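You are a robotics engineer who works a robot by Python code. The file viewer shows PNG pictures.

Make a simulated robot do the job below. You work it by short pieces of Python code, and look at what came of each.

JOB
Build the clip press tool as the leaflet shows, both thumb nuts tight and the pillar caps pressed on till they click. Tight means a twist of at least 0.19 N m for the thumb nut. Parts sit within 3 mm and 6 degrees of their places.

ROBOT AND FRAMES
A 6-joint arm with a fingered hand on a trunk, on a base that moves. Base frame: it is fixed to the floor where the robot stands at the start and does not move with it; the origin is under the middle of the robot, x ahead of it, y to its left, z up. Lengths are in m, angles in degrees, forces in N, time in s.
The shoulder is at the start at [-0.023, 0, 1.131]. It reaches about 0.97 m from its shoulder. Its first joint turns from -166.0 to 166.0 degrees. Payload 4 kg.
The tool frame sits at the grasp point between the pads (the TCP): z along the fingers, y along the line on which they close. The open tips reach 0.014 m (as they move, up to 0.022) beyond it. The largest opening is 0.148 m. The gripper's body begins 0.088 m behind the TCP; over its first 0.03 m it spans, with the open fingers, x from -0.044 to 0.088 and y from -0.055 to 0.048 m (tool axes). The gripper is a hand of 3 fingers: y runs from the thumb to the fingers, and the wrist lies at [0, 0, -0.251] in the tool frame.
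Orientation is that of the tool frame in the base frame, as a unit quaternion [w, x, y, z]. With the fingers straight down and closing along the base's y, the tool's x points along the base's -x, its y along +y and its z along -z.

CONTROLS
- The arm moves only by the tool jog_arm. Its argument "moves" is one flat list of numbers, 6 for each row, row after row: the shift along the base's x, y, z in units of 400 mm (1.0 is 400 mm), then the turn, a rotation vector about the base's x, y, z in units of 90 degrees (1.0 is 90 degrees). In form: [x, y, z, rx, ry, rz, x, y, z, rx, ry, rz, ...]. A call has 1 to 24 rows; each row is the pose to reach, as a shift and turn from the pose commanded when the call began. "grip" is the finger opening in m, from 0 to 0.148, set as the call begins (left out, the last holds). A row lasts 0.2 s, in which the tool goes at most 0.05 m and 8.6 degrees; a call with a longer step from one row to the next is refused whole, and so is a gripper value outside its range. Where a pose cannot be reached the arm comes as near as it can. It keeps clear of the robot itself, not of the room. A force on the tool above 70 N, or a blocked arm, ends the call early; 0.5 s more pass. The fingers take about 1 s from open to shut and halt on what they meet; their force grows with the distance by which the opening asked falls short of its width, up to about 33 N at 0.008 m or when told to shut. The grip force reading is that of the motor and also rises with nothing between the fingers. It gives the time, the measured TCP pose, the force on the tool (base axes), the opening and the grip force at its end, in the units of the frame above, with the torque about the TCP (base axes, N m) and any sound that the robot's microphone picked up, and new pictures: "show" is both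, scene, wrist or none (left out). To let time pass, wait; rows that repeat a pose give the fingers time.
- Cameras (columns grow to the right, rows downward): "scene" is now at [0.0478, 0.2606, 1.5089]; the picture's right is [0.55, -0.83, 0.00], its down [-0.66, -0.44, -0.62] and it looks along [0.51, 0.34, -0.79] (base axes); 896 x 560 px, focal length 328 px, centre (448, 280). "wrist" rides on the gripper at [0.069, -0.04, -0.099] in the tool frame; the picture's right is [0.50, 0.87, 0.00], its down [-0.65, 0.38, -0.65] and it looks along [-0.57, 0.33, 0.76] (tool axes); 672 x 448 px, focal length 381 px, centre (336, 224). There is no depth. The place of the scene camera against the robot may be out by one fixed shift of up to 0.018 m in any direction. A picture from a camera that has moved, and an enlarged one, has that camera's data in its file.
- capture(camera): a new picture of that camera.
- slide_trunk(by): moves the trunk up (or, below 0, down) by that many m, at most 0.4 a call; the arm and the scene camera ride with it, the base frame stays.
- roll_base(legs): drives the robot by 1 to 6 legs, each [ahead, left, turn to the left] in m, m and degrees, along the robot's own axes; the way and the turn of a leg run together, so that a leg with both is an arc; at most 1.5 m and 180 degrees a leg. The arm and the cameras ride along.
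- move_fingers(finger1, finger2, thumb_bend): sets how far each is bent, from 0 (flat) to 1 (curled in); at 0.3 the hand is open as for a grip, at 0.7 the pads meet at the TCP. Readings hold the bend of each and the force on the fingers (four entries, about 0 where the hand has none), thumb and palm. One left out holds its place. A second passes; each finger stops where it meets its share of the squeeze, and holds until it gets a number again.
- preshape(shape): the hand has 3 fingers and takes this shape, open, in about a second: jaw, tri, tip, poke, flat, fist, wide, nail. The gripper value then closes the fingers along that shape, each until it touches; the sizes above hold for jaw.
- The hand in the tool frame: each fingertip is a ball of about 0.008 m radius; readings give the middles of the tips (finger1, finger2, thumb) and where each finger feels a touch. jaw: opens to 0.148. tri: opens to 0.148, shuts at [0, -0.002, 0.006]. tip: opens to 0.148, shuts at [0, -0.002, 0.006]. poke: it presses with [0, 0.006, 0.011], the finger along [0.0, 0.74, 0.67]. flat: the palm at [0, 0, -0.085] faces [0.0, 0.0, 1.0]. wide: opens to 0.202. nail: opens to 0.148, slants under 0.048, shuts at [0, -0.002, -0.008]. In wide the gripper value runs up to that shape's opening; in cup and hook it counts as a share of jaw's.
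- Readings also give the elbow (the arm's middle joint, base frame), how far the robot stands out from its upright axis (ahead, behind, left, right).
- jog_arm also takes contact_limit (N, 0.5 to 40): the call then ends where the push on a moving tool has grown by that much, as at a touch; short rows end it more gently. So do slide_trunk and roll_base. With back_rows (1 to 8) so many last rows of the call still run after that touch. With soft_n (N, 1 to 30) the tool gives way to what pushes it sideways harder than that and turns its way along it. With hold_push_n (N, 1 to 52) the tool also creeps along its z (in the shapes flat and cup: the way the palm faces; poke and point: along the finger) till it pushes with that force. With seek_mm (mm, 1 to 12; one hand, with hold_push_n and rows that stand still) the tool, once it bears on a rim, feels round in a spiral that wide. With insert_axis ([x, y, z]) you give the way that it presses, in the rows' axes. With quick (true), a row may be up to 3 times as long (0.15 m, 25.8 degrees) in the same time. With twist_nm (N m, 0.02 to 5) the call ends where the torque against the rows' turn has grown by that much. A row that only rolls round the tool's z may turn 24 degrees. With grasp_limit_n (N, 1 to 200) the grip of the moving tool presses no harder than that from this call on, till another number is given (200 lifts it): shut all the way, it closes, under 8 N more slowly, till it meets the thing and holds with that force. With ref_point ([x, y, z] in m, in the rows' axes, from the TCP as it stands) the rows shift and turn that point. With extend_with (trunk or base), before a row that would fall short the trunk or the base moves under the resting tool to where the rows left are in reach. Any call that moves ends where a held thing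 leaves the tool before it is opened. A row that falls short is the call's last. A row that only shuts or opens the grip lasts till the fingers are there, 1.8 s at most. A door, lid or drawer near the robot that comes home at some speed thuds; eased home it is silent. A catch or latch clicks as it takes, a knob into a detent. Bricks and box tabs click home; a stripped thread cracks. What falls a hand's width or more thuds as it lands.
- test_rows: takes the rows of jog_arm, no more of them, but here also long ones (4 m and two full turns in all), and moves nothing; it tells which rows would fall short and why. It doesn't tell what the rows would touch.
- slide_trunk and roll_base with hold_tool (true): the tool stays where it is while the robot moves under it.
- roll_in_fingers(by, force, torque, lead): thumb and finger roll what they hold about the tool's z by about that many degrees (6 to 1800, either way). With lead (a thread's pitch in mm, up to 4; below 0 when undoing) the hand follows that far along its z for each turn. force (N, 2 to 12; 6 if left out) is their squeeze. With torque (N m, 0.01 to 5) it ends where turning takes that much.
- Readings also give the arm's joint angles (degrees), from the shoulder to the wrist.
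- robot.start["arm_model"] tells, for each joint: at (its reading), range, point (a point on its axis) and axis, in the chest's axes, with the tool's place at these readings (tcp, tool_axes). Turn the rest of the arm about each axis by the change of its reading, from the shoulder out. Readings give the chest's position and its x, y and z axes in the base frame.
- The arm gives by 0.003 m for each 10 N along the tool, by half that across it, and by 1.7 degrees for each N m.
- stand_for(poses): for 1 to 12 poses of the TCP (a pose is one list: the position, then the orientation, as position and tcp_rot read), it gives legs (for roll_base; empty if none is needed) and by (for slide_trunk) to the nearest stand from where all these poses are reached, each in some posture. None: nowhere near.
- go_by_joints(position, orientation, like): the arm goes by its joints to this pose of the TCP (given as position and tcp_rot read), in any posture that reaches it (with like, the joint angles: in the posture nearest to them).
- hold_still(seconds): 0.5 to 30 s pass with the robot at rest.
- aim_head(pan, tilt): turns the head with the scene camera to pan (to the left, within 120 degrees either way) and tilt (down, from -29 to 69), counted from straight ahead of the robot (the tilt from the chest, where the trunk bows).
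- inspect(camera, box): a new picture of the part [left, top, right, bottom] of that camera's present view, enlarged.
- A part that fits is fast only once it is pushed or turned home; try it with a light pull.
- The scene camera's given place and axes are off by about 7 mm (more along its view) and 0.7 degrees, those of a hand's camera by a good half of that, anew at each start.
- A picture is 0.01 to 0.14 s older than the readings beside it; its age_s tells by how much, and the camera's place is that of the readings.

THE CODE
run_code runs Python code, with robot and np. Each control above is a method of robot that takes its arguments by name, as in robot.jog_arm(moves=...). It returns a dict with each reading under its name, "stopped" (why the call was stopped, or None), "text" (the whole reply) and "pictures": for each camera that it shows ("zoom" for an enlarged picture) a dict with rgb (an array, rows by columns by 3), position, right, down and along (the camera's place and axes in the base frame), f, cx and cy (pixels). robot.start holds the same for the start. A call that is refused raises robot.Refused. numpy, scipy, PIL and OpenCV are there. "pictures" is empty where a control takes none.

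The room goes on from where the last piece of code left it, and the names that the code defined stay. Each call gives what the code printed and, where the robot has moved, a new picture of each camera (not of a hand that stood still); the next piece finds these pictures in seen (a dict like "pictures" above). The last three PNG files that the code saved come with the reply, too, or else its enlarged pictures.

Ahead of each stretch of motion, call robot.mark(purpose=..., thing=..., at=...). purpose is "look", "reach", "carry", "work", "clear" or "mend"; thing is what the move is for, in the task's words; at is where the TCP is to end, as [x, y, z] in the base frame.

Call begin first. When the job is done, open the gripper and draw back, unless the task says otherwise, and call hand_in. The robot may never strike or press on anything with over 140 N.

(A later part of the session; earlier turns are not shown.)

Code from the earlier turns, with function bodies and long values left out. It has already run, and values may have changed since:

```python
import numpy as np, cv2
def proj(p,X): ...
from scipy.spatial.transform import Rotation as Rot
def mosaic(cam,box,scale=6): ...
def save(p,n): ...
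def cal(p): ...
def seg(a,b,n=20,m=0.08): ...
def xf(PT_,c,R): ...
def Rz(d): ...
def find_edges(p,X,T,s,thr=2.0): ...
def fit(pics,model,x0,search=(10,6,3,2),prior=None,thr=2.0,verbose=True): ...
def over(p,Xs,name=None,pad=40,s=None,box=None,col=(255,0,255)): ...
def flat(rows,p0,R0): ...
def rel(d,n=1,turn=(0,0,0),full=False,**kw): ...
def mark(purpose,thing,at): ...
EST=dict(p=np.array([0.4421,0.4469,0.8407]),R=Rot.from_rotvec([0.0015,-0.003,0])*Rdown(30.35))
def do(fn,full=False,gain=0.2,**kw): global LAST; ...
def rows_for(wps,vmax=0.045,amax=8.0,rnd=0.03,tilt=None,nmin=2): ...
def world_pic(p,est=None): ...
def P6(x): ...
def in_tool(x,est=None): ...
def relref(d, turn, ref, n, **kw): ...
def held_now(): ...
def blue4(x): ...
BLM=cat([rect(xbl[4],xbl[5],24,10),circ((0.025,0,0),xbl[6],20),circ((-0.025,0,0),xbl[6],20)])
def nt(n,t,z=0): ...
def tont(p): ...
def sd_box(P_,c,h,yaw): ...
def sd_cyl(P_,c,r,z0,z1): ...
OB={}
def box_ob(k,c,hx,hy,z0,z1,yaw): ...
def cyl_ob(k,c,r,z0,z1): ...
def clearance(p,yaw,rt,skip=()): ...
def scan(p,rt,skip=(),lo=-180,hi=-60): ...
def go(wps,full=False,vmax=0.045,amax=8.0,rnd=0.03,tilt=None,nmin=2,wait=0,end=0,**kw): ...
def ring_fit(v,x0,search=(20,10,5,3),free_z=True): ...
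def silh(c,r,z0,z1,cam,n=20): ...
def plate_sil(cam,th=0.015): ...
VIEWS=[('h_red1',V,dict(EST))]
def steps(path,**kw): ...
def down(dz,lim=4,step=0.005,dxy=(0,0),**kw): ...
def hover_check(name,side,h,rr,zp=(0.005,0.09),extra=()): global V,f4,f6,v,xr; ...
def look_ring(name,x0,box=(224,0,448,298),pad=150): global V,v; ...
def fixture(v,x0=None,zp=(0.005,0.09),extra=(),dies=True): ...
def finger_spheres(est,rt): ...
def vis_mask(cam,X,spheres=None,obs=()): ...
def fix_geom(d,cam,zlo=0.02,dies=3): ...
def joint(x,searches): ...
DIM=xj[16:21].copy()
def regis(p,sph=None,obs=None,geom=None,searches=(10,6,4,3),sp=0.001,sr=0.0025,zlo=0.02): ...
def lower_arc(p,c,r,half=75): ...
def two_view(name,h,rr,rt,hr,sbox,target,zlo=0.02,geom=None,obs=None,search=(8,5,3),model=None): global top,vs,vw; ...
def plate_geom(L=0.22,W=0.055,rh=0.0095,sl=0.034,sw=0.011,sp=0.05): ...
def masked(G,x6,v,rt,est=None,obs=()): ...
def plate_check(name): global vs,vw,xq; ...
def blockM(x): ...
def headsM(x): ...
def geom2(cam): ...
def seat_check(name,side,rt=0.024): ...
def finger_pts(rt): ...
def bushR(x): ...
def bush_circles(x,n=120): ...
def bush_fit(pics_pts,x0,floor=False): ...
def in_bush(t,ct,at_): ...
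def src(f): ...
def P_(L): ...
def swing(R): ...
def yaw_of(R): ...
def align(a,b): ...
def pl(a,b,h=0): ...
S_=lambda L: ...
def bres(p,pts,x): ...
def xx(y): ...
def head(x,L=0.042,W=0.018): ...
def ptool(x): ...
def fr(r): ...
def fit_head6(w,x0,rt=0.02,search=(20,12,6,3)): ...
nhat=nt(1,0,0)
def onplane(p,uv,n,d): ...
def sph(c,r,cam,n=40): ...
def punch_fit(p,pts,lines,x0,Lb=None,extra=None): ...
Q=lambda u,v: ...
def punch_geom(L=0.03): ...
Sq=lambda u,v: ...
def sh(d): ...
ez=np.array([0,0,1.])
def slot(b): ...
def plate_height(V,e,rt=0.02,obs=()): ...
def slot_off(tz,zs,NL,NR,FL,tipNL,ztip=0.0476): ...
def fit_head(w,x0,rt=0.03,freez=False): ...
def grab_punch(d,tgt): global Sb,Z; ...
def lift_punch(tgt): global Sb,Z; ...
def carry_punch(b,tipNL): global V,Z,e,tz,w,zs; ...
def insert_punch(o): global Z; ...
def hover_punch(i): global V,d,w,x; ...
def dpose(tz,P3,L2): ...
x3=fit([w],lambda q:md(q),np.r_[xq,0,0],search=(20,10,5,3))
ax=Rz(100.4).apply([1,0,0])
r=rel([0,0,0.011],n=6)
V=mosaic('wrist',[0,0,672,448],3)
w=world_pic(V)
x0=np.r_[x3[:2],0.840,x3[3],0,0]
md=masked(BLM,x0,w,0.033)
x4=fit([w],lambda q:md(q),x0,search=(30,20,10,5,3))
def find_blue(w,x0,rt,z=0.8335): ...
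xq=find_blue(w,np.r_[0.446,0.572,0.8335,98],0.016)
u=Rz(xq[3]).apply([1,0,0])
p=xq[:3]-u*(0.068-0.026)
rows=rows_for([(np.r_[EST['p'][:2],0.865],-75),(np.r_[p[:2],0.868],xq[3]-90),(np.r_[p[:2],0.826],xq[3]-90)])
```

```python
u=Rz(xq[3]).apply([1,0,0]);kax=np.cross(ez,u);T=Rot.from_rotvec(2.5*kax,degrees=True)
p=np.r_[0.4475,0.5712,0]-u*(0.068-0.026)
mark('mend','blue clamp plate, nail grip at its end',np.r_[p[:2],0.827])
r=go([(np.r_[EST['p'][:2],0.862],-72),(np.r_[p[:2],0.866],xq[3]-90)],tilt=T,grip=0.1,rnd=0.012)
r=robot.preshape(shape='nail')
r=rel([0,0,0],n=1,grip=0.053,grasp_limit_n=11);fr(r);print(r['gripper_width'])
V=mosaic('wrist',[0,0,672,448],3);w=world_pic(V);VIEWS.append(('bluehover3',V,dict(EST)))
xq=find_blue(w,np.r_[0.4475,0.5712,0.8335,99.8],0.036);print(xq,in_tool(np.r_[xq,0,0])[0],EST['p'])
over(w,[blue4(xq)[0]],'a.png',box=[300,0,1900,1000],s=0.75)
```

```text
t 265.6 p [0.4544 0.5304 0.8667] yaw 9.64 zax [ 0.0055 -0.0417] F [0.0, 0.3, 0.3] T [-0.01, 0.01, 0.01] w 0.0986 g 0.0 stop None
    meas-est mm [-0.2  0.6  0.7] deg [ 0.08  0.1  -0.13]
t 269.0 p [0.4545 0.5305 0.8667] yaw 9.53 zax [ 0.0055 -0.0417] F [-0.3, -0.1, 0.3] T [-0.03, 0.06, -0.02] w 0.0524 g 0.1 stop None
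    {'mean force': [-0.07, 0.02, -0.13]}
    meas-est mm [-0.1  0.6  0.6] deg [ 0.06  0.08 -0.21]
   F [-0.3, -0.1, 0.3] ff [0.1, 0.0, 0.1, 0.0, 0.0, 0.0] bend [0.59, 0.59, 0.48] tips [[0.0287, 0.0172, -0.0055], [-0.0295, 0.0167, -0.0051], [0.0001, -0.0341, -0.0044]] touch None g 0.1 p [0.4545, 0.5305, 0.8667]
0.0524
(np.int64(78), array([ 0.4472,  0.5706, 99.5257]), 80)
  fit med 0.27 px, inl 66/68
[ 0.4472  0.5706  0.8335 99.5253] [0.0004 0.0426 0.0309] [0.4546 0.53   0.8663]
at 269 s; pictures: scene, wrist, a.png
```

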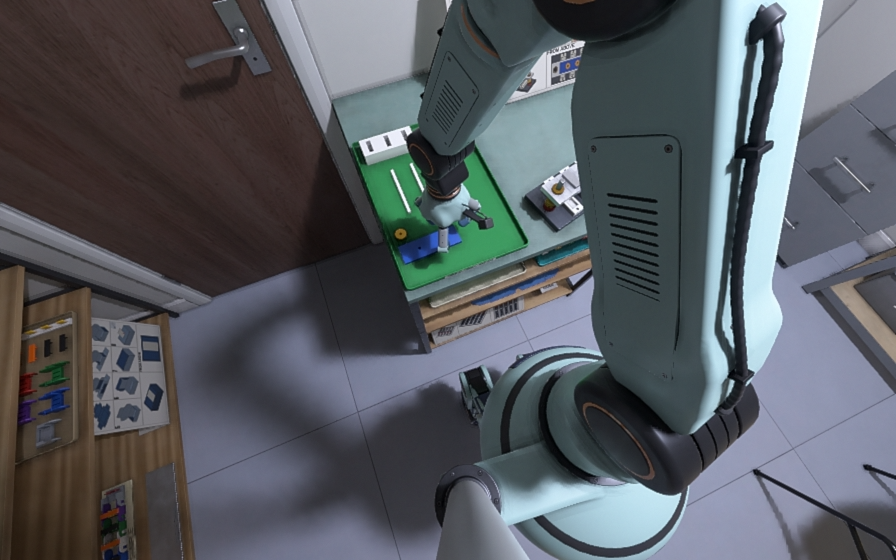

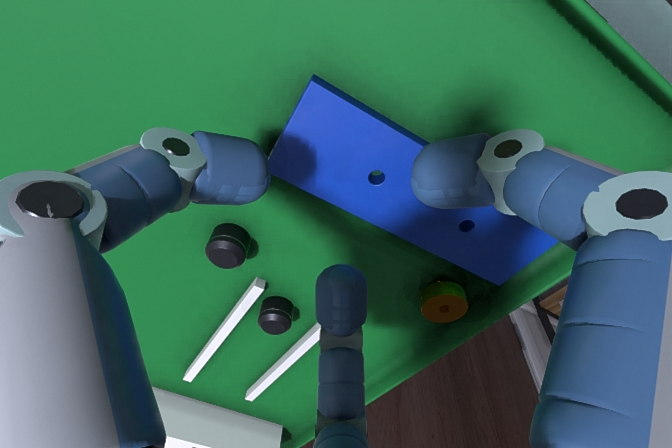

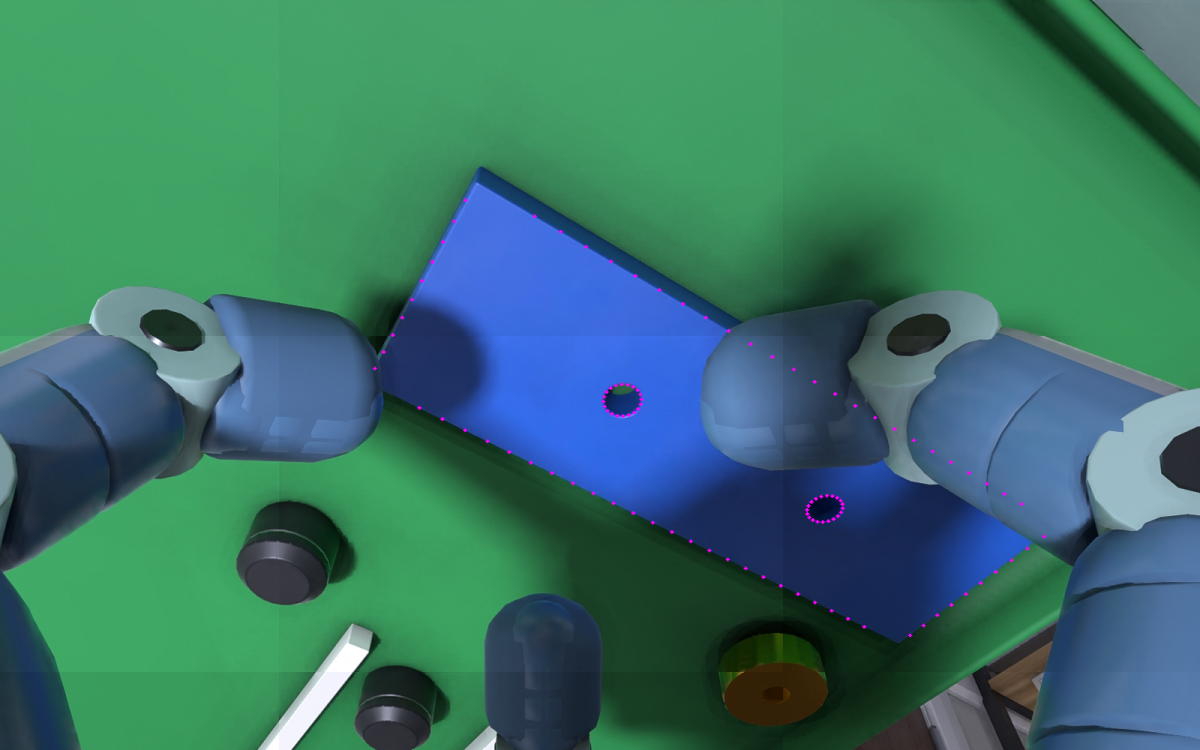

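```python
d=-0.0012*u+0.0006*nhat
r=down(0.042,lim=3.5,step=0.005,dxy=d[:2]);fr(r)
if r['stopped'] and r['position'][2]<0.8315:
    m=[]
    for dz in(-0.0015,-0.0025,-0.003,-0.003,-0.003,-0.003,-0.003): m+=[0,0,dz/0.4,0,0,0]
    r=do(robot.jog_arm,True,moves=m,grip=0.0,grasp_limit_n=10);fr(r)
V=mosaic('wrist',[0,0,672,448],3);w=world_pic(V);VIEWS.append(('bluegrip3',V,dict(EST)))
md=masked(BLM,xq,w,0.034);x3=fit([w],lambda q:md(q),np.r_[xq,0,0],search=(20,10,5,3));print(x3,in_tool(x3)[0])
over(w,[xf(BLM,*P6(x3))[0]],'a.png',box=[300,100,1900,1100],s=0.75)
```

```text
t 271.6 p [0.4545 0.5298 0.8281] yaw 9.76 zax [ 0.0056 -0.0417] F [0.7, 0.0, 1.6] T [0.02, 0.0, 0.01] w 0.0526 g 0.0 stop stopped in row 9: the force on the tool changed by as much as was asked; the commanded pose now lies on the row's line, as far along as the tool got
    {'touch': [[0.0239, 0.0192, 0.0018], [-0.0244, 0.0208, 0.003], None]}
    tips [[0.0296, 0.018, -0.005], [-0.0296, 0.0165, -0.0045], [0.0001, -0.0341, -0.0044]] ff [0.4, 1.1, 0.0, 0.0, 0.0, 0.0] bend [0.58, 0.58, 0.48] J [-17.5, 32.7, 0.0, 122.4, -14.0, 18.8, -68.9]
    went 38.2 of 42.0 mm
   F [0.7, 0.0, 1.6] ff [0.4, 1.1, 0.0, 0.0, 0.0, 0.0] bend [0.58, 0.58, 0.48] tips [[0.0296, 0.018, -0.005], [-0.0296, 0.0165, -0.0045], [0.0001, -0.0341, -0.0044]] touch [[0.0239, 0.0192, 0.0018], [-0.0244, 0.0208, 0.003], None] g 0.0 p [0.4545, 0.5298, 0.8281]
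t 273.1 p [0.4551 0.5292 0.8255] yaw 9.76 zax [ 0.0056 -0.0417] F [-0.3, -0.9, 3.5] T [0.03, 0.01, -0.04] w 0.0501 g 10.1 stop None
    {'mean force': [-0.61, -0.72, 4.1], 'touch': [[0.0225, 0.0159, -0.0042], [-0.0218, 0.0163, -0.0042], [0.0003, -0.0261, -0.0052]]}
    tips [[0.028, 0.0148, -0.0066], [-0.0286, 0.0155, -0.007], [0.0001, -0.0314, -0.0073]] ff [7.9, 7.3, 0.1, 0.1, 6.2, 0.0] bend [0.61, 0.61, 0.5] J [-17.4, 33.0, 0.0, 122.4, -14.2, 18.6, -68.7]
    meas-est mm [-0.3  0.3  0.4] deg [0.05 0.07 0.06]
   F [-0.3, -0.9, 3.5] ff [7.9, 7.3, 0.1, 0.1, 6.2, 0.0] bend [0.61, 0.61, 0.5] tips [[0.028, 0.0148, -0.0066], [-0.0286, 0.0155, -0.007], [0.0001, -0.0314, -0.0073]] touch [[0.0225, 0.0159, -0.0042], [-0.0218, 0.0163, -0.0042], [0.0003, -0.0261, -0.0052]] g 10.1 p [0.4551, 0.5292, 0.8255]
  fit med 0.34 px, inl 58/79
[ 0.4475  0.5709  0.8322 99.7224  0.2458 -0.4027] [ 0.0007  0.0423 -0.0089]
at 273 s; pictures: scene, wrist, a.png
```

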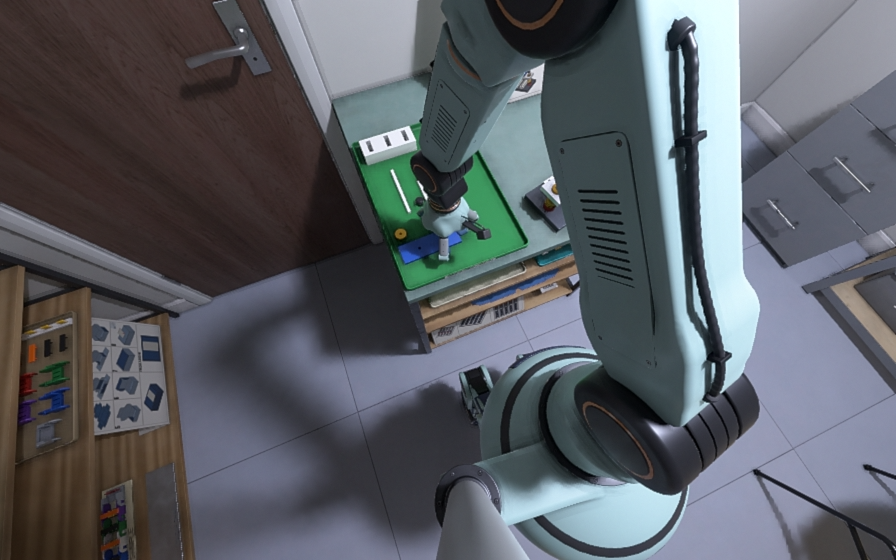

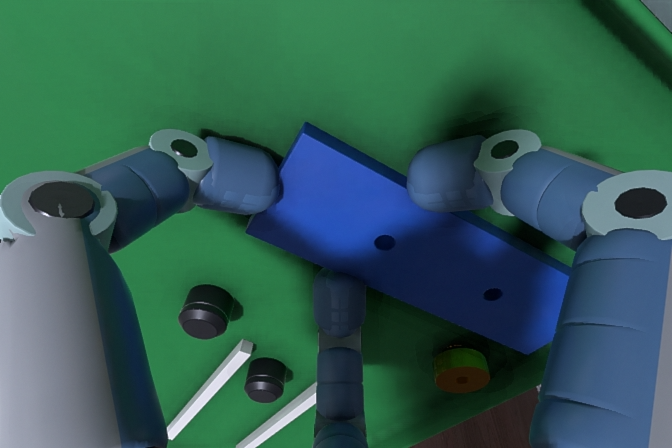

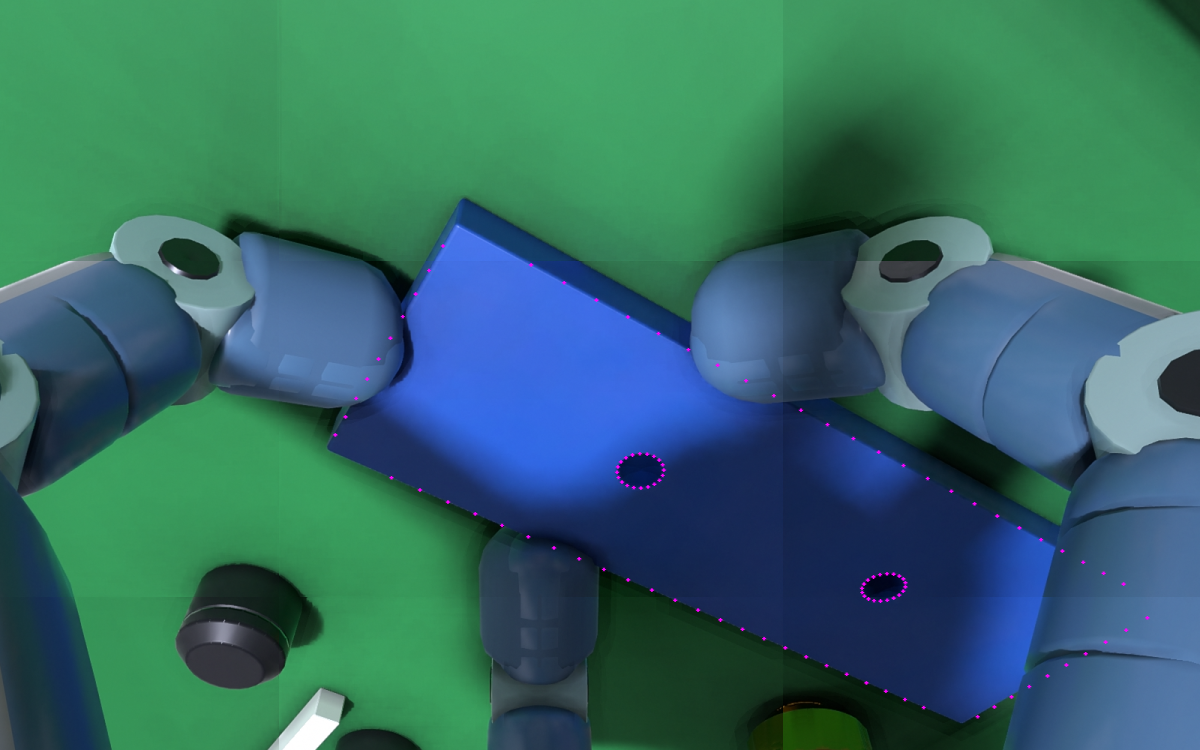

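```python
mark('carry','blue clamp plate over the studs',np.r_[pl(0,-0.042)[:2],0.935])
r=rel([0,0,0.014],n=5);fr(r)
V=mosaic('wrist',[0,0,672,448],3);w=world_pic(V);VIEWS.append(('bluelift3',V,dict(EST)))
def fit_blue6(w,x0,rt=0.032):
    best=None
    for dz in(0,-0.003,-0.006):
      for pa in(-5,0,5):
        rv=kax*pa;s0=np.r_[x0[:2],x0[2]+dz,x0[3],x0[4]+rv[0],x0[5]+rv[1]];md=masked(BLM,s0,w,rt)
        q=fit([w],md,s0,search=(30,20,10,5,3),verbose=False,prior=[.01,.01,.01,10,10,10])
        X_,T_=md(q);E_,N_,ok=find_edges(w,X_,T_,3);sc=((np.abs(((proj(w,X_)-E_)*N_).sum(1))<1.5)&ok).sum()/len(X_)
        if best is None or sc>best[0]: best=(sc,q)
    print(best);return best[1]
x4=fit_blue6(w,x3+[0,0,0.013,0,0,0]);print(x4,in_tool(x4)[0])
over(w,[xf(BLM,*P6(x4))[0]],'a.png',box=[300,100,1900,1100],s=0.75)
```

```text
t 274.6 p [0.4552 0.5299 0.839 ] yaw 9.64 zax [ 0.0057 -0.0437] F [0.1, 0.3, -1.9] T [-0.08, 0.01, -0.01] w 0.045 g 10.5 stop None
    {'touch': [[0.0218, 0.0164, 0.0019], [-0.0221, 0.0168, 0.0018], [-0.001, -0.0224, -0.0001]]}
    meas-est mm [-0.2  1.  -0.1] deg [-0.07  0.06 -0.06]
   F [0.1, 0.3, -1.9] ff [7.4, 7.2, 0.0, 0.0, 1.5, 0.0] bend [0.61, 0.61, 0.53] tips [[0.0285, 0.0153, -0.006], [-0.0276, 0.0145, -0.0062], [-0.0003, -0.0289, -0.008]] touch [[0.0218, 0.0164, 0.0019], [-0.0221, 0.0168, 0.0018], [-0.001, -0.0224, -0.0001]] g 10.5 p [0.4552, 0.5299, 0.839]
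(np.float64(0.9420289855072463), array([ 0.4471,  0.5735,  0.8387, 99.8185, -3.6787, -1.0441]))
[ 0.4471  0.5735  0.8387 99.8185 -3.6787 -1.0441] [ 0.0007  0.0451 -0.0016]
at 275 s; pictures: scene, wrist, a.png
```

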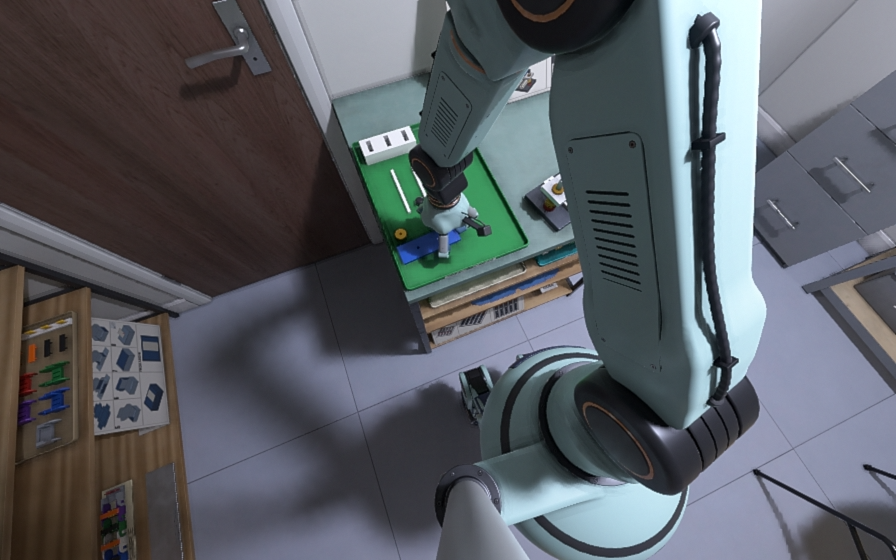

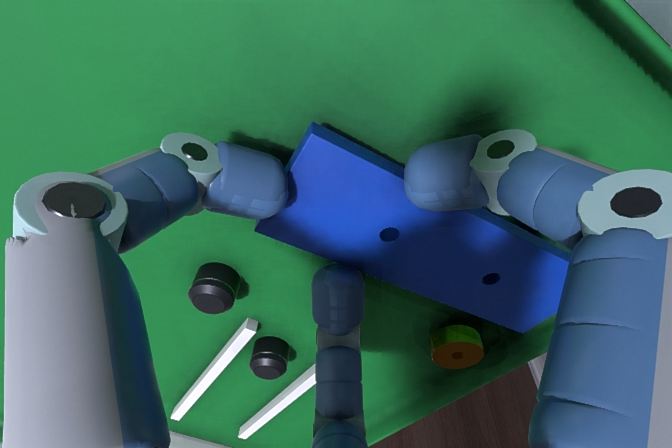

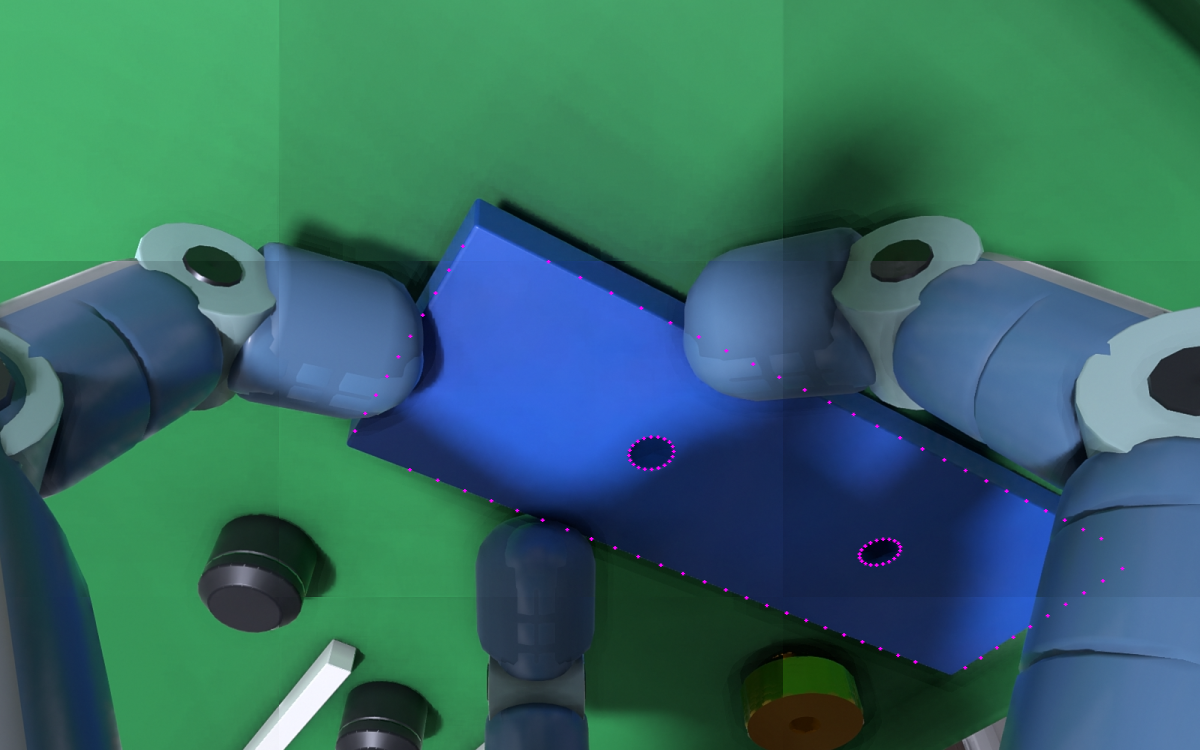

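```python
h4=in_tool(x4)
tl=Rot.from_rotvec([x4[4],x4[5],0],degrees=True).inv().as_rotvec(degrees=True)
r=rel([0,0,0.02],n=4,turn=tl);fr(r)
V=mosaic('wrist',[0,0,672,448],3);w=world_pic(V);VIEWS.append(('bluelift4',V,dict(EST)))
HELD=h4;x0=held_now()
x5=fit_blue6(w,x0);h5=in_tool(x5);print(x5,h5[0],(h4[1].inv()*h5[1]).as_rotvec(degrees=True))
over(w,[xf(BLM,*P6(x5))[0]],'a.png',box=[300,100,1900,1100],s=0.75)
```

```text
t 275.9 p [0.4558 0.5304 0.8523] yaw 9.76 zax [-0.0078 -0.0027] F [0.1, 0.8, -0.4] T [-0.01, 0.0, 0.01] w 0.0214 g 0.0 stop stopped in row 4: the held thing left the tool; the commanded pose is now the measured one
   F [0.1, 0.8, -0.4] ff [0.0, 0.1, 0.0, 0.1, 0.0, 0.0] bend [0.7, 0.71, 0.57] tips [[0.0147, 0.0095, -0.0081], [-0.0147, 0.0093, -0.0079], [-0.0006, -0.0203, -0.0081]] touch None g 0.0 p [0.4558, 0.5304, 0.8523]
(np.float64(0.3709677419354839), array([  0.448 ,   0.577 ,   0.8522, 102.4085,   7.1467,  13.0191]))
[  0.448    0.577    0.8522 102.4085   7.1467  13.0191] [-0.0003  0.0473  0.0001] [ 11.3504 -10.9231   2.6526]
at 277 s; pictures: scene, wrist, a.png
```

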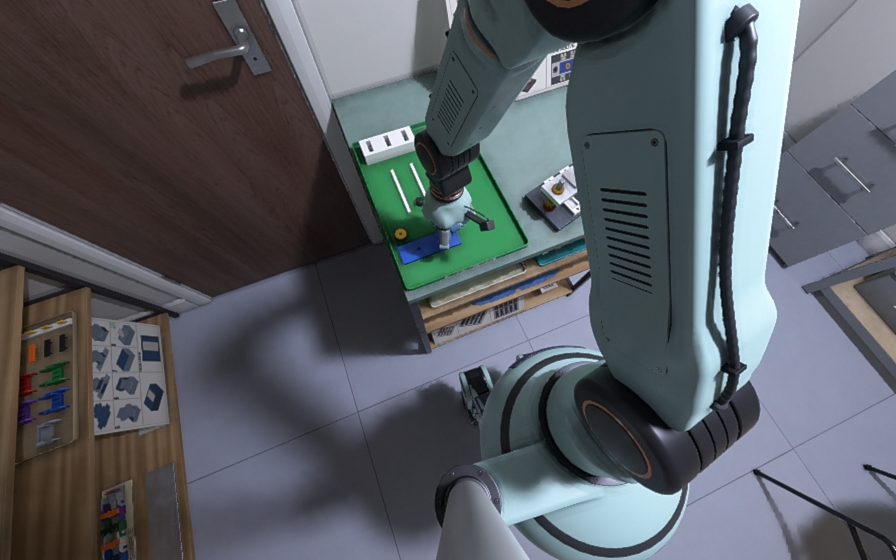

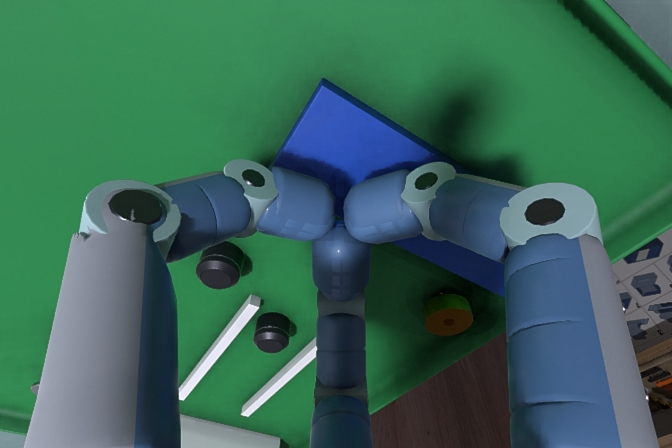

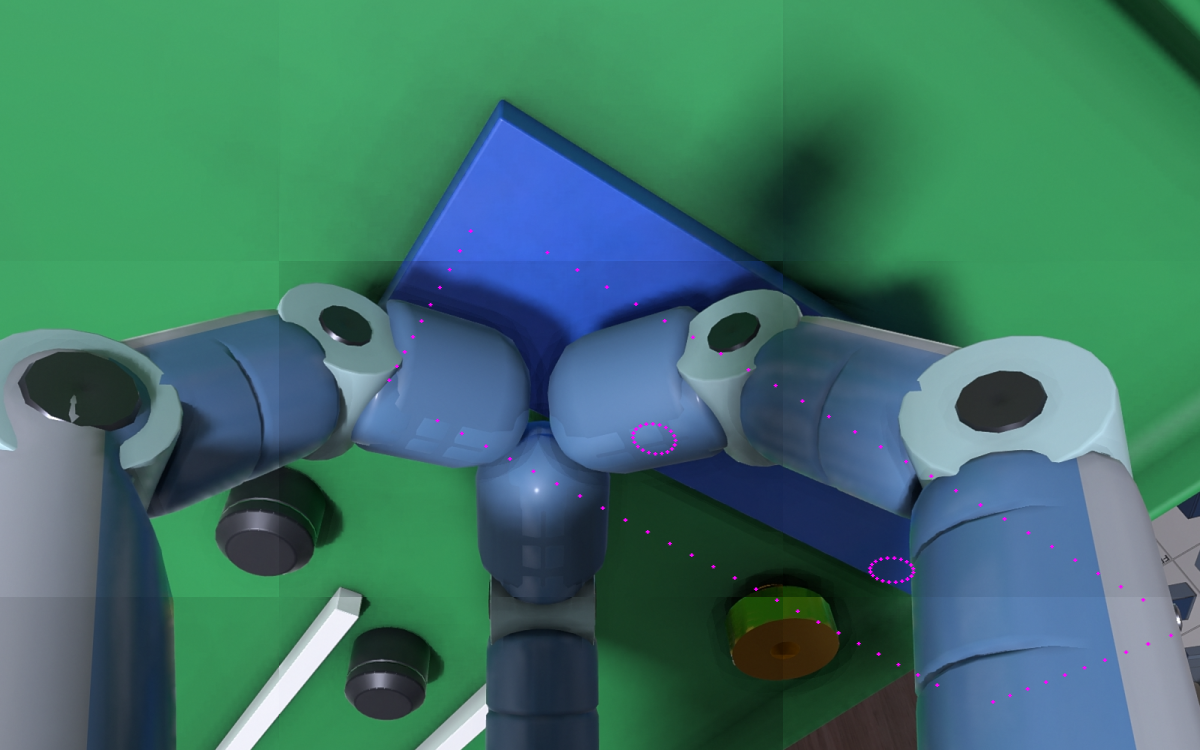

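```python
xq=find_blue(w,np.r_[0.4475,0.5715,0.8335,99.8],0.018);print(xq,tont(xq[:3]))
over(w,[blue4(xq)[0]],'a.png',box=[300,100,1900,1100],s=0.6)
print(DIM);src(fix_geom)
for k,o in OB.items(): print(k,o)
Sx=mosaic('scene',[440,130,589,223],6);Sx=mosaic('scene',[440,130,589,316],6);s=cal(Sx)
over(s,[seg(nt(0.44,0.303,0.8385),nt(0.70,0.303,0.8385),27,0)[0]],'b.png',box=[0,0,896,900],s=1)
```

```text
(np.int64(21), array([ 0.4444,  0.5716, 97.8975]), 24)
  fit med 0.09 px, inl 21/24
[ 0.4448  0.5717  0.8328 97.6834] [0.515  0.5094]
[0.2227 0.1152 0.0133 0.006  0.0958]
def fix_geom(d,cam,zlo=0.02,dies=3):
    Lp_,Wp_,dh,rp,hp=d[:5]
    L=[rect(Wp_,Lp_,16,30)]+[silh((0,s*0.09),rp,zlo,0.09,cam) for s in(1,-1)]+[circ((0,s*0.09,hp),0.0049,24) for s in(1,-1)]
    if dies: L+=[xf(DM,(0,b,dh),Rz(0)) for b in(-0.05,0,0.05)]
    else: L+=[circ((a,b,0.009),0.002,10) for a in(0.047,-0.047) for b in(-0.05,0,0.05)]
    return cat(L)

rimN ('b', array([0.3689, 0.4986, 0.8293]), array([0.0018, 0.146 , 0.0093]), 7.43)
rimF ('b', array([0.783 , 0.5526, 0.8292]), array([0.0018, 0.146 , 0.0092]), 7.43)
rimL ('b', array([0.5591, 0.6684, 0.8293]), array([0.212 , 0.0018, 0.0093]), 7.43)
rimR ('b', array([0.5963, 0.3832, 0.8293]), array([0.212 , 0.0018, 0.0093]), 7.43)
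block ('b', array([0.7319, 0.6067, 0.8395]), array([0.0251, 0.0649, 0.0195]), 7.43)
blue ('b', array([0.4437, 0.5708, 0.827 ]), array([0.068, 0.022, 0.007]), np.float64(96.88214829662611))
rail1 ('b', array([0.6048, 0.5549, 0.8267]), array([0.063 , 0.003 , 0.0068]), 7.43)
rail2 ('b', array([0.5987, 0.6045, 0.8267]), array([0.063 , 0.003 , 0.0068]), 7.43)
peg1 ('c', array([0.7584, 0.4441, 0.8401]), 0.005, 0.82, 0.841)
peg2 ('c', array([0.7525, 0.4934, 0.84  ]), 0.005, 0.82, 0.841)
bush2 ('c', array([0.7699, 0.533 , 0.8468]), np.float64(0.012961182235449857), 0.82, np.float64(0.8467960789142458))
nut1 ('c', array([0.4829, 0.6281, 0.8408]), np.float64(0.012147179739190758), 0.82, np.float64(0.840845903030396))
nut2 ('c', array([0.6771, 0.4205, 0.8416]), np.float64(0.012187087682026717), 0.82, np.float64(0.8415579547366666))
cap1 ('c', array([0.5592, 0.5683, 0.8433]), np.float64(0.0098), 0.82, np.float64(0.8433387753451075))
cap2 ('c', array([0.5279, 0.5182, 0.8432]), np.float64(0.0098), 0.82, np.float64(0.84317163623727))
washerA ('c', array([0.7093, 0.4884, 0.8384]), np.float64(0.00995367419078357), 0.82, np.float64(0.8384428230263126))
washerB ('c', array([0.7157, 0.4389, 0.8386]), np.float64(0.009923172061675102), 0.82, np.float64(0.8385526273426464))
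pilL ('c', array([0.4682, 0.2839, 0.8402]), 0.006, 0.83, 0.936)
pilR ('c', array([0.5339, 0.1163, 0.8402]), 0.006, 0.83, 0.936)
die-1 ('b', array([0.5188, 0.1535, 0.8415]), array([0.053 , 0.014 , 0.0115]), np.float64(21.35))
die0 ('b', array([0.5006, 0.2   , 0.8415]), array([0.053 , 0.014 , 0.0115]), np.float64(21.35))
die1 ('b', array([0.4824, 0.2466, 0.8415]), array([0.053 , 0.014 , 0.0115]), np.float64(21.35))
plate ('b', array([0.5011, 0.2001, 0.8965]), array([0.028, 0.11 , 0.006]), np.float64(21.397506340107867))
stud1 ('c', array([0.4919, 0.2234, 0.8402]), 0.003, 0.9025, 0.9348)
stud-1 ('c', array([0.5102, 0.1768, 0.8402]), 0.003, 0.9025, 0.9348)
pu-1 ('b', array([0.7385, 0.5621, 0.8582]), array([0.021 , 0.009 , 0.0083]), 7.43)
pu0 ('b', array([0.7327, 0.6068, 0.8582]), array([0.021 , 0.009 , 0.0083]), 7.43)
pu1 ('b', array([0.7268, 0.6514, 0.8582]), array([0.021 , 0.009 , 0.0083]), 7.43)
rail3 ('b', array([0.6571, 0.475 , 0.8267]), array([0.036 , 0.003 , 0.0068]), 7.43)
at 277 s; pictures: a.png, b.png
```

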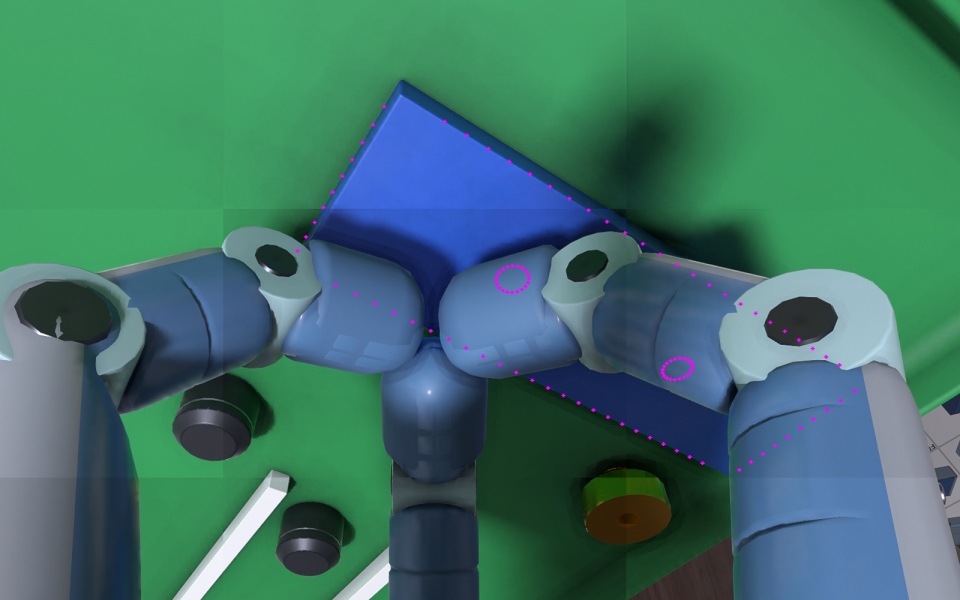

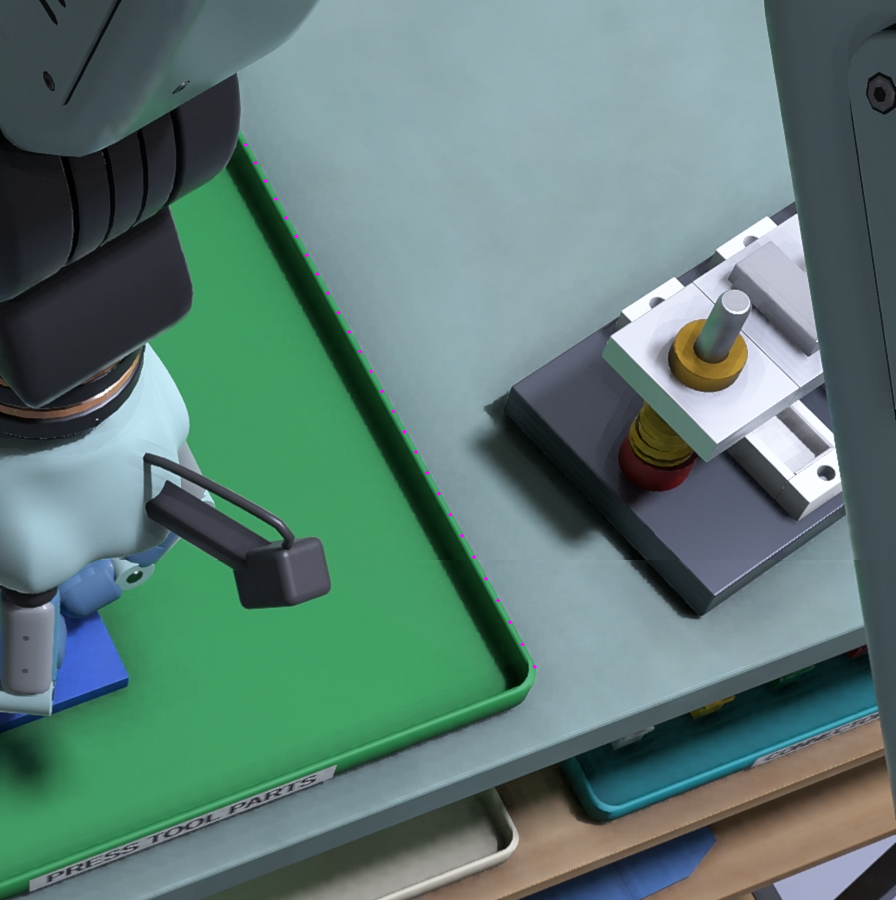

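```python
u=Rz(97.8).apply([1,0,0]);kax=np.cross(ez,u);T=Rot.from_rotvec(1.5*kax,degrees=True)
p=np.r_[xq[:2],0]-u*0.0425
mark('mend','blue clamp plate, raise its end onto the tray rim',np.r_[nt(0.548,0.311)[:2],0.842])
r=go([(np.r_[p[:2],0.846],7.8)],tilt=T,grip=0.053,nmin=3);fr(r)
V=mosaic('wrist',[0,0,672,448],3);w=world_pic(V);VIEWS.append(('bluehover4',V,dict(EST)))
xq=find_blue(w,xq,0.036);print(xq,EST['p'])
u=Rz(xq[3]).apply([1,0,0]);kax=np.cross(ez,u);dd=xq[:3]-EST['p'];print('along',dd@u,'across(tool x)',dd@kax,'yaw',yaw_of(EST['R'])+90-xq[3])
over(w,[blue4(xq)[0]],'a.png',box=[300,0,1900,1000],s=0.6)
```

```text
t 277.6 p [0.4509 0.5308 0.8462] yaw 7.91 zax [ 0.0056 -0.0237] F [-0.6, -0.1, 0.0] T [-0.01, 0.03, -0.03] w 0.051 g 0.1 stop None
    meas-est mm [0.3 1.2 0.2] deg [ 0.13 -0.12  0.11]
   F [-0.6, -0.1, 0.0] ff [0.0, 0.1, 0.0, 0.1, 0.0, 0.0] bend [0.59, 0.59, 0.44] tips [[0.0292, 0.0163, -0.0056], [-0.0291, 0.0174, -0.0058], [0.0007, -0.0339, -0.0054]] touch None g 0.1 p [0.4509, 0.5308, 0.8462]
(np.int64(65), array([ 0.4449,  0.573 , 97.6605]), 73)
  fit med 0.37 px, inl 68/73
[ 0.4452  0.5733  0.833  97.5739] [0.4506 0.5299 0.846 ]
along 0.043777239237237184 across(tool x) -0.00037886027370881046 yaw 0.24813305161713117
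at 278 s; pictures: scene, wrist, a.png
```

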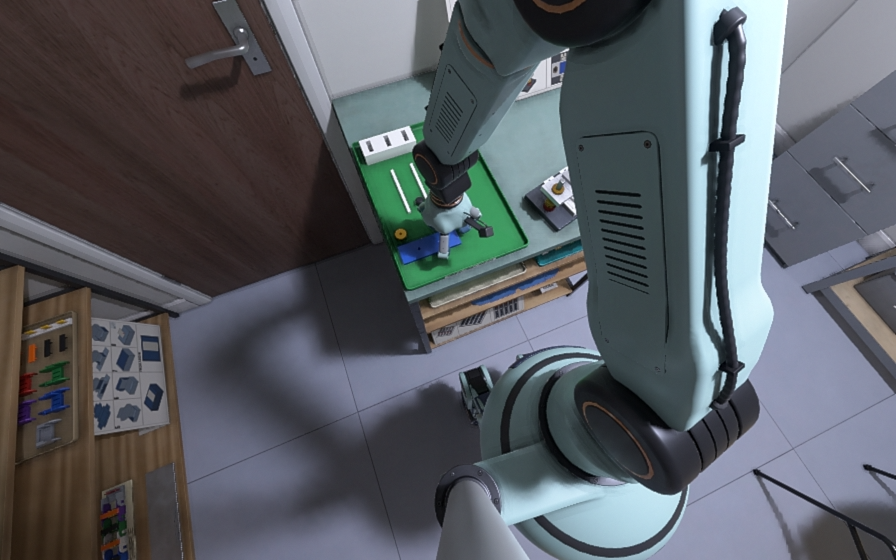

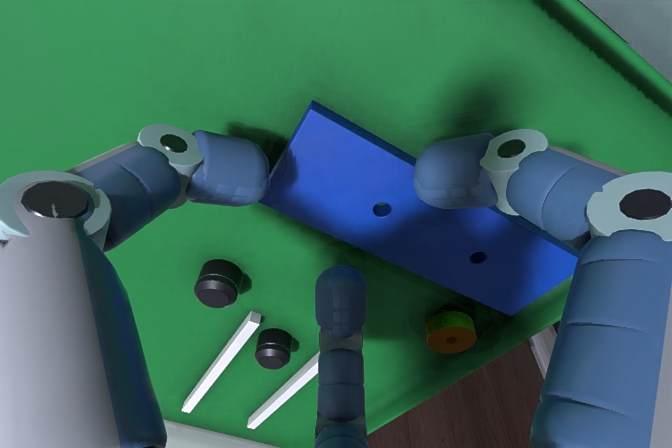

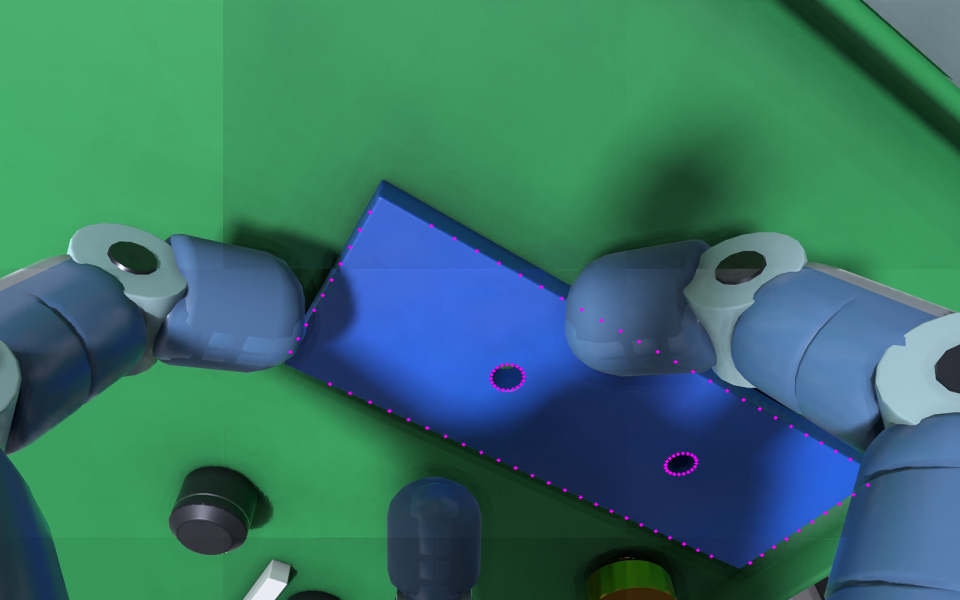

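```python
d=0.001*u-0.0012*kax
r=down(0.021,lim=3.5,step=0.004,dxy=d[:2]);fr(r)
if r['stopped'] and r['position'][2]<0.8315:
    m=[]
    for dz in(-0.0015,-0.0025,-0.003,-0.003,-0.003,-0.003,-0.003): m+=[0,0,dz/0.4,0,0,0]
    r=do(robot.jog_arm,True,moves=m,grip=0.0,grasp_limit_n=15);fr(r)
    ff=r['finger forces']
    if min(ff[0],ff[1])>6:
        r=rel([0,0,0.8445-EST['p'][2]],n=6,turn=4.3*kax);fr(r)
V=mosaic('wrist',[0,0,672,448],3);w=world_pic(V);VIEWS.append(('blueend',V,dict(EST)))
rv=kax*7
x5=fit_blue6(w,np.r_[xq[:2],0.842,xq[3],rv[0],rv[1]]);print(x5,in_tool(x5)[0],'ends',[P6(x5)[1].apply([s_*0.068,0,-0.008])[2]+x5[2] for s_ in(-1,1)])
over(w,[xf(BLM,*P6(x5))[0]],'a.png',box=[300,100,1900,1100],s=0.6)
```

```text
t 279.7 p [0.4512 0.5295 0.8282] yaw 7.91 zax [ 0.0034 -0.0198] F [-1.1, 0.6, 2.3] T [0.05, 0.01, -0.02] w 0.0525 g 0.0 stop stopped in row 6: the force on the tool changed by as much as was asked; the commanded pose now lies on the row's line, as far along as the tool got
    {'touch': [[0.0245, 0.0186, 0.0007], [-0.024, 0.0187, 0.0034], None]}
    tips [[0.0291, 0.0173, -0.005], [-0.0301, 0.0164, -0.0052], [0.0007, -0.0339, -0.0054]] ff [1.4, 1.0, 0.1, 0.0, 0.0, 0.0] bend [0.59, 0.59, 0.48] J [-17.1, 32.5, 0.0, 123.2, -11.0, 17.9, -70.4]
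    went 17.8 of 21.0 mm
   F [-1.1, 0.6, 2.3] ff [1.4, 1.0, 0.1, 0.0, 0.0, 0.0] bend [0.59, 0.59, 0.48] tips [[0.0291, 0.0173, -0.005], [-0.0301, 0.0164, -0.0052], [0.0007, -0.0339, -0.0054]] touch [[0.0245, 0.0186, 0.0007], [-0.024, 0.0187, 0.0034], None] g 0.0 p [0.4512, 0.5295, 0.8282]
t 281.2 p [0.4517 0.531  0.8257] yaw 7.91 zax [ 0.0034 -0.0198] F [-0.8, -0.9, 4.4] T [0.07, 0.04, -0.02] w 0.0497 g 15.5 stop None
    {'mean force': [-0.24, -0.67, 4.25], 'touch': [[0.022, 0.0159, -0.0016], [-0.0216, 0.0159, -0.0011], [0.0003, -0.0263, -0.0049]]}
    tips [[0.028, 0.0149, -0.0077], [-0.0281, 0.0152, -0.0076], [-0.0001, -0.031, -0.007]] ff [13.1, 11.8, 0.0, 0.0, 10.2, 0.1] bend [0.61, 0.61, 0.51] J [-17.0, 32.8, 0.0, 123.1, -11.0, 17.6, -70.4]
    meas-est mm [ 0.  -0.   0.5] deg [0.32 0.04 0.09]
   F [-0.8, -0.9, 4.4] ff [13.1, 11.8, 0.0, 0.0, 10.2, 0.1] bend [0.61, 0.61, 0.51] tips [[0.028, 0.0149, -0.0077], [-0.0281, 0.0152, -0.0076], [-0.0001, -0.031, -0.007]] touch [[0.022, 0.0159, -0.0016], [-0.0216, 0.0159, -0.0011], [0.0003, -0.0263, -0.0049]] g 15.5 p [0.4517, 0.531, 0.8257]
t 282.9 p [0.4523 0.5303 0.8428] yaw 7.81 zax [ 0.0127 -0.0973] F [0.1, -0.6, -4.2] T [-0.16, -0.03, 0.02] w 0.0455 g 14.9 stop None
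    {'touch': [[0.0215, 0.0168, 0.0007], [-0.0217, 0.0178, 0.0012], [0.0014, -0.0215, -0.0014]]}
    meas-est mm [ 0.6 -0.7 -1.7] deg [ 0.14  0.07 -0.01]
   F [0.1, -0.6, -4.2] ff [13.4, 13.9, 0.0, 0.0, 6.3, 0.0] bend [0.61, 0.61, 0.53] tips [[0.0279, 0.0151, -0.0055], [-0.0268, 0.0147, -0.0066], [0.0, -0.0283, -0.0082]] touch [[0.0215, 0.0168, 0.0007], [-0.0217, 0.0178, 0.0012], [0.0014, -0.0215, -0.0014]] g 14.9 p [0.4523, 0.5303, 0.8428]
(np.float64(0.5194805194805194), array([  0.4474,   0.5769,   0.8399,  93.163 , -12.1295,  -2.9406]))
[  0.4474   0.5769   0.8399  93.163  -12.1295  -2.9406] [-0.002   0.0462 -0.0001] ends [np.float64(0.8465471817909479), np.float64(0.8176446056430471)]
at 283 s; pictures: scene, wrist, a.png
```

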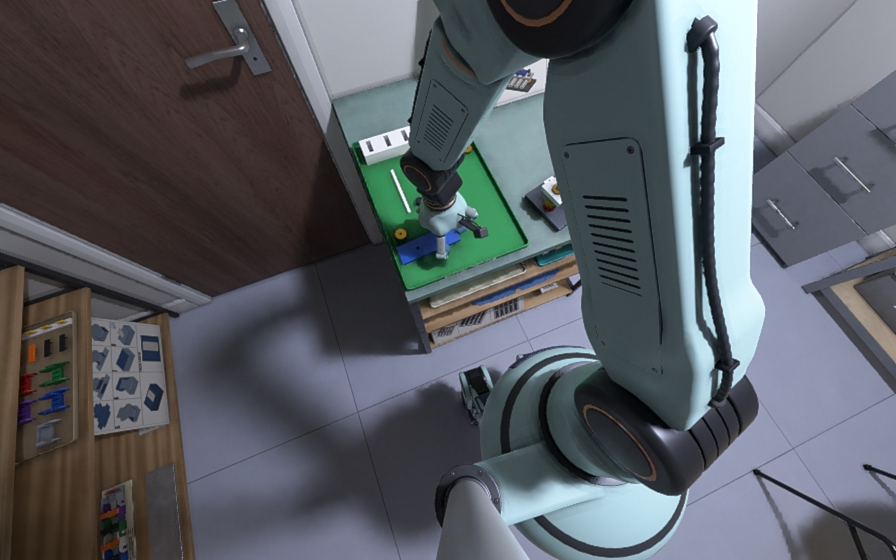

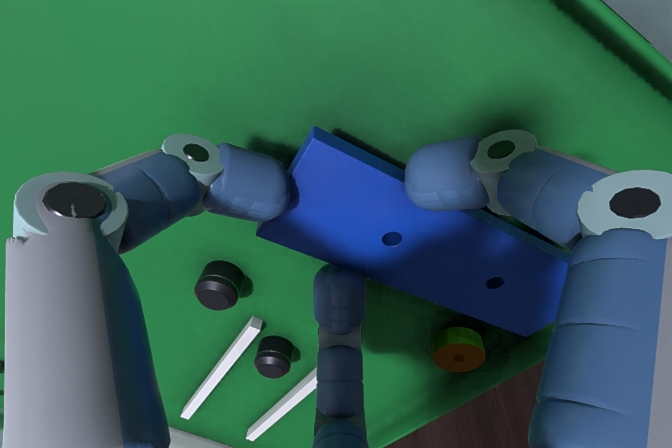

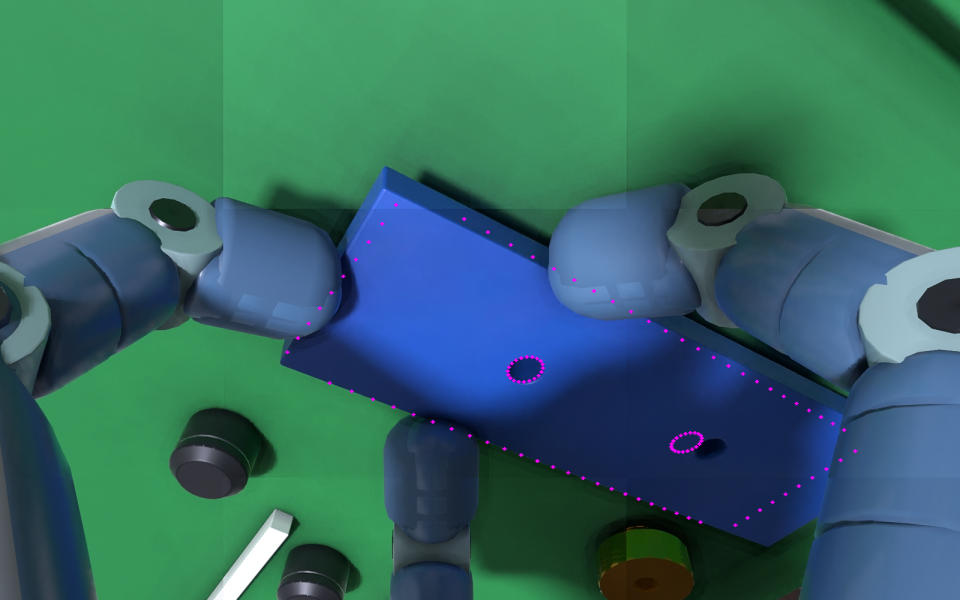

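```python
HELD=h4;x0=held_now()
def fit_blue6(w,x0,rt=0.032,dzs=(0,0.002,-0.002),pas=(-2,0,2)):
    best=None
    for dz in dzs:
      for pa in pas:
        rv=np.cross(ez,Rz(x0[3]).apply([1,0,0]))*pa;s0=np.r_[x0[:2],x0[2]+dz,x0[3],x0[4]+rv[0],x0[5]+rv[1]];md=masked(BLM,s0,w,rt)
        q=fit([w],md,s0,search=(16,10,5,3),verbose=False,prior=[.01,.01,.01,10,10,10])
        X_,T_=md(q);E_,N_,ok=find_edges(w,X_,T_,3);sc=((np.abs(((proj(w,X_)-E_)*N_).sum(1))<1.5)&ok).sum()/len(X_)
        if best is None or sc>best[0]: best=(sc,q)
    print(best);return best[1]
x5=fit_blue6(w,x0);h5=in_tool(x5);print(x5,h5[0],(h4[1].inv()*h5[1]).as_rotvec(degrees=True),'ends',[P6(x5)[1].apply([s_*0.068,0,-0.008])[2]+x5[2] for s_ in(-1,1)])
over(w,[xf(BLM,*P6(x5))[0]],'a.png',box=[300,100,1900,1100],s=0.7)
```

```text
(np.float64(0.9154929577464789), array([ 0.4444,  0.5764,  0.8435, 98.1205, -6.9201, -1.2239]))
[ 0.4444  0.5764  0.8435 98.1205 -6.9201 -1.2239] [ 0.001   0.0458 -0.0037] [ 0.1922 -0.0795  0.1646] ends [np.float64(0.8439163158337534), np.float64(0.8272865230797593)]
at 283 s; pictures: a.png
```

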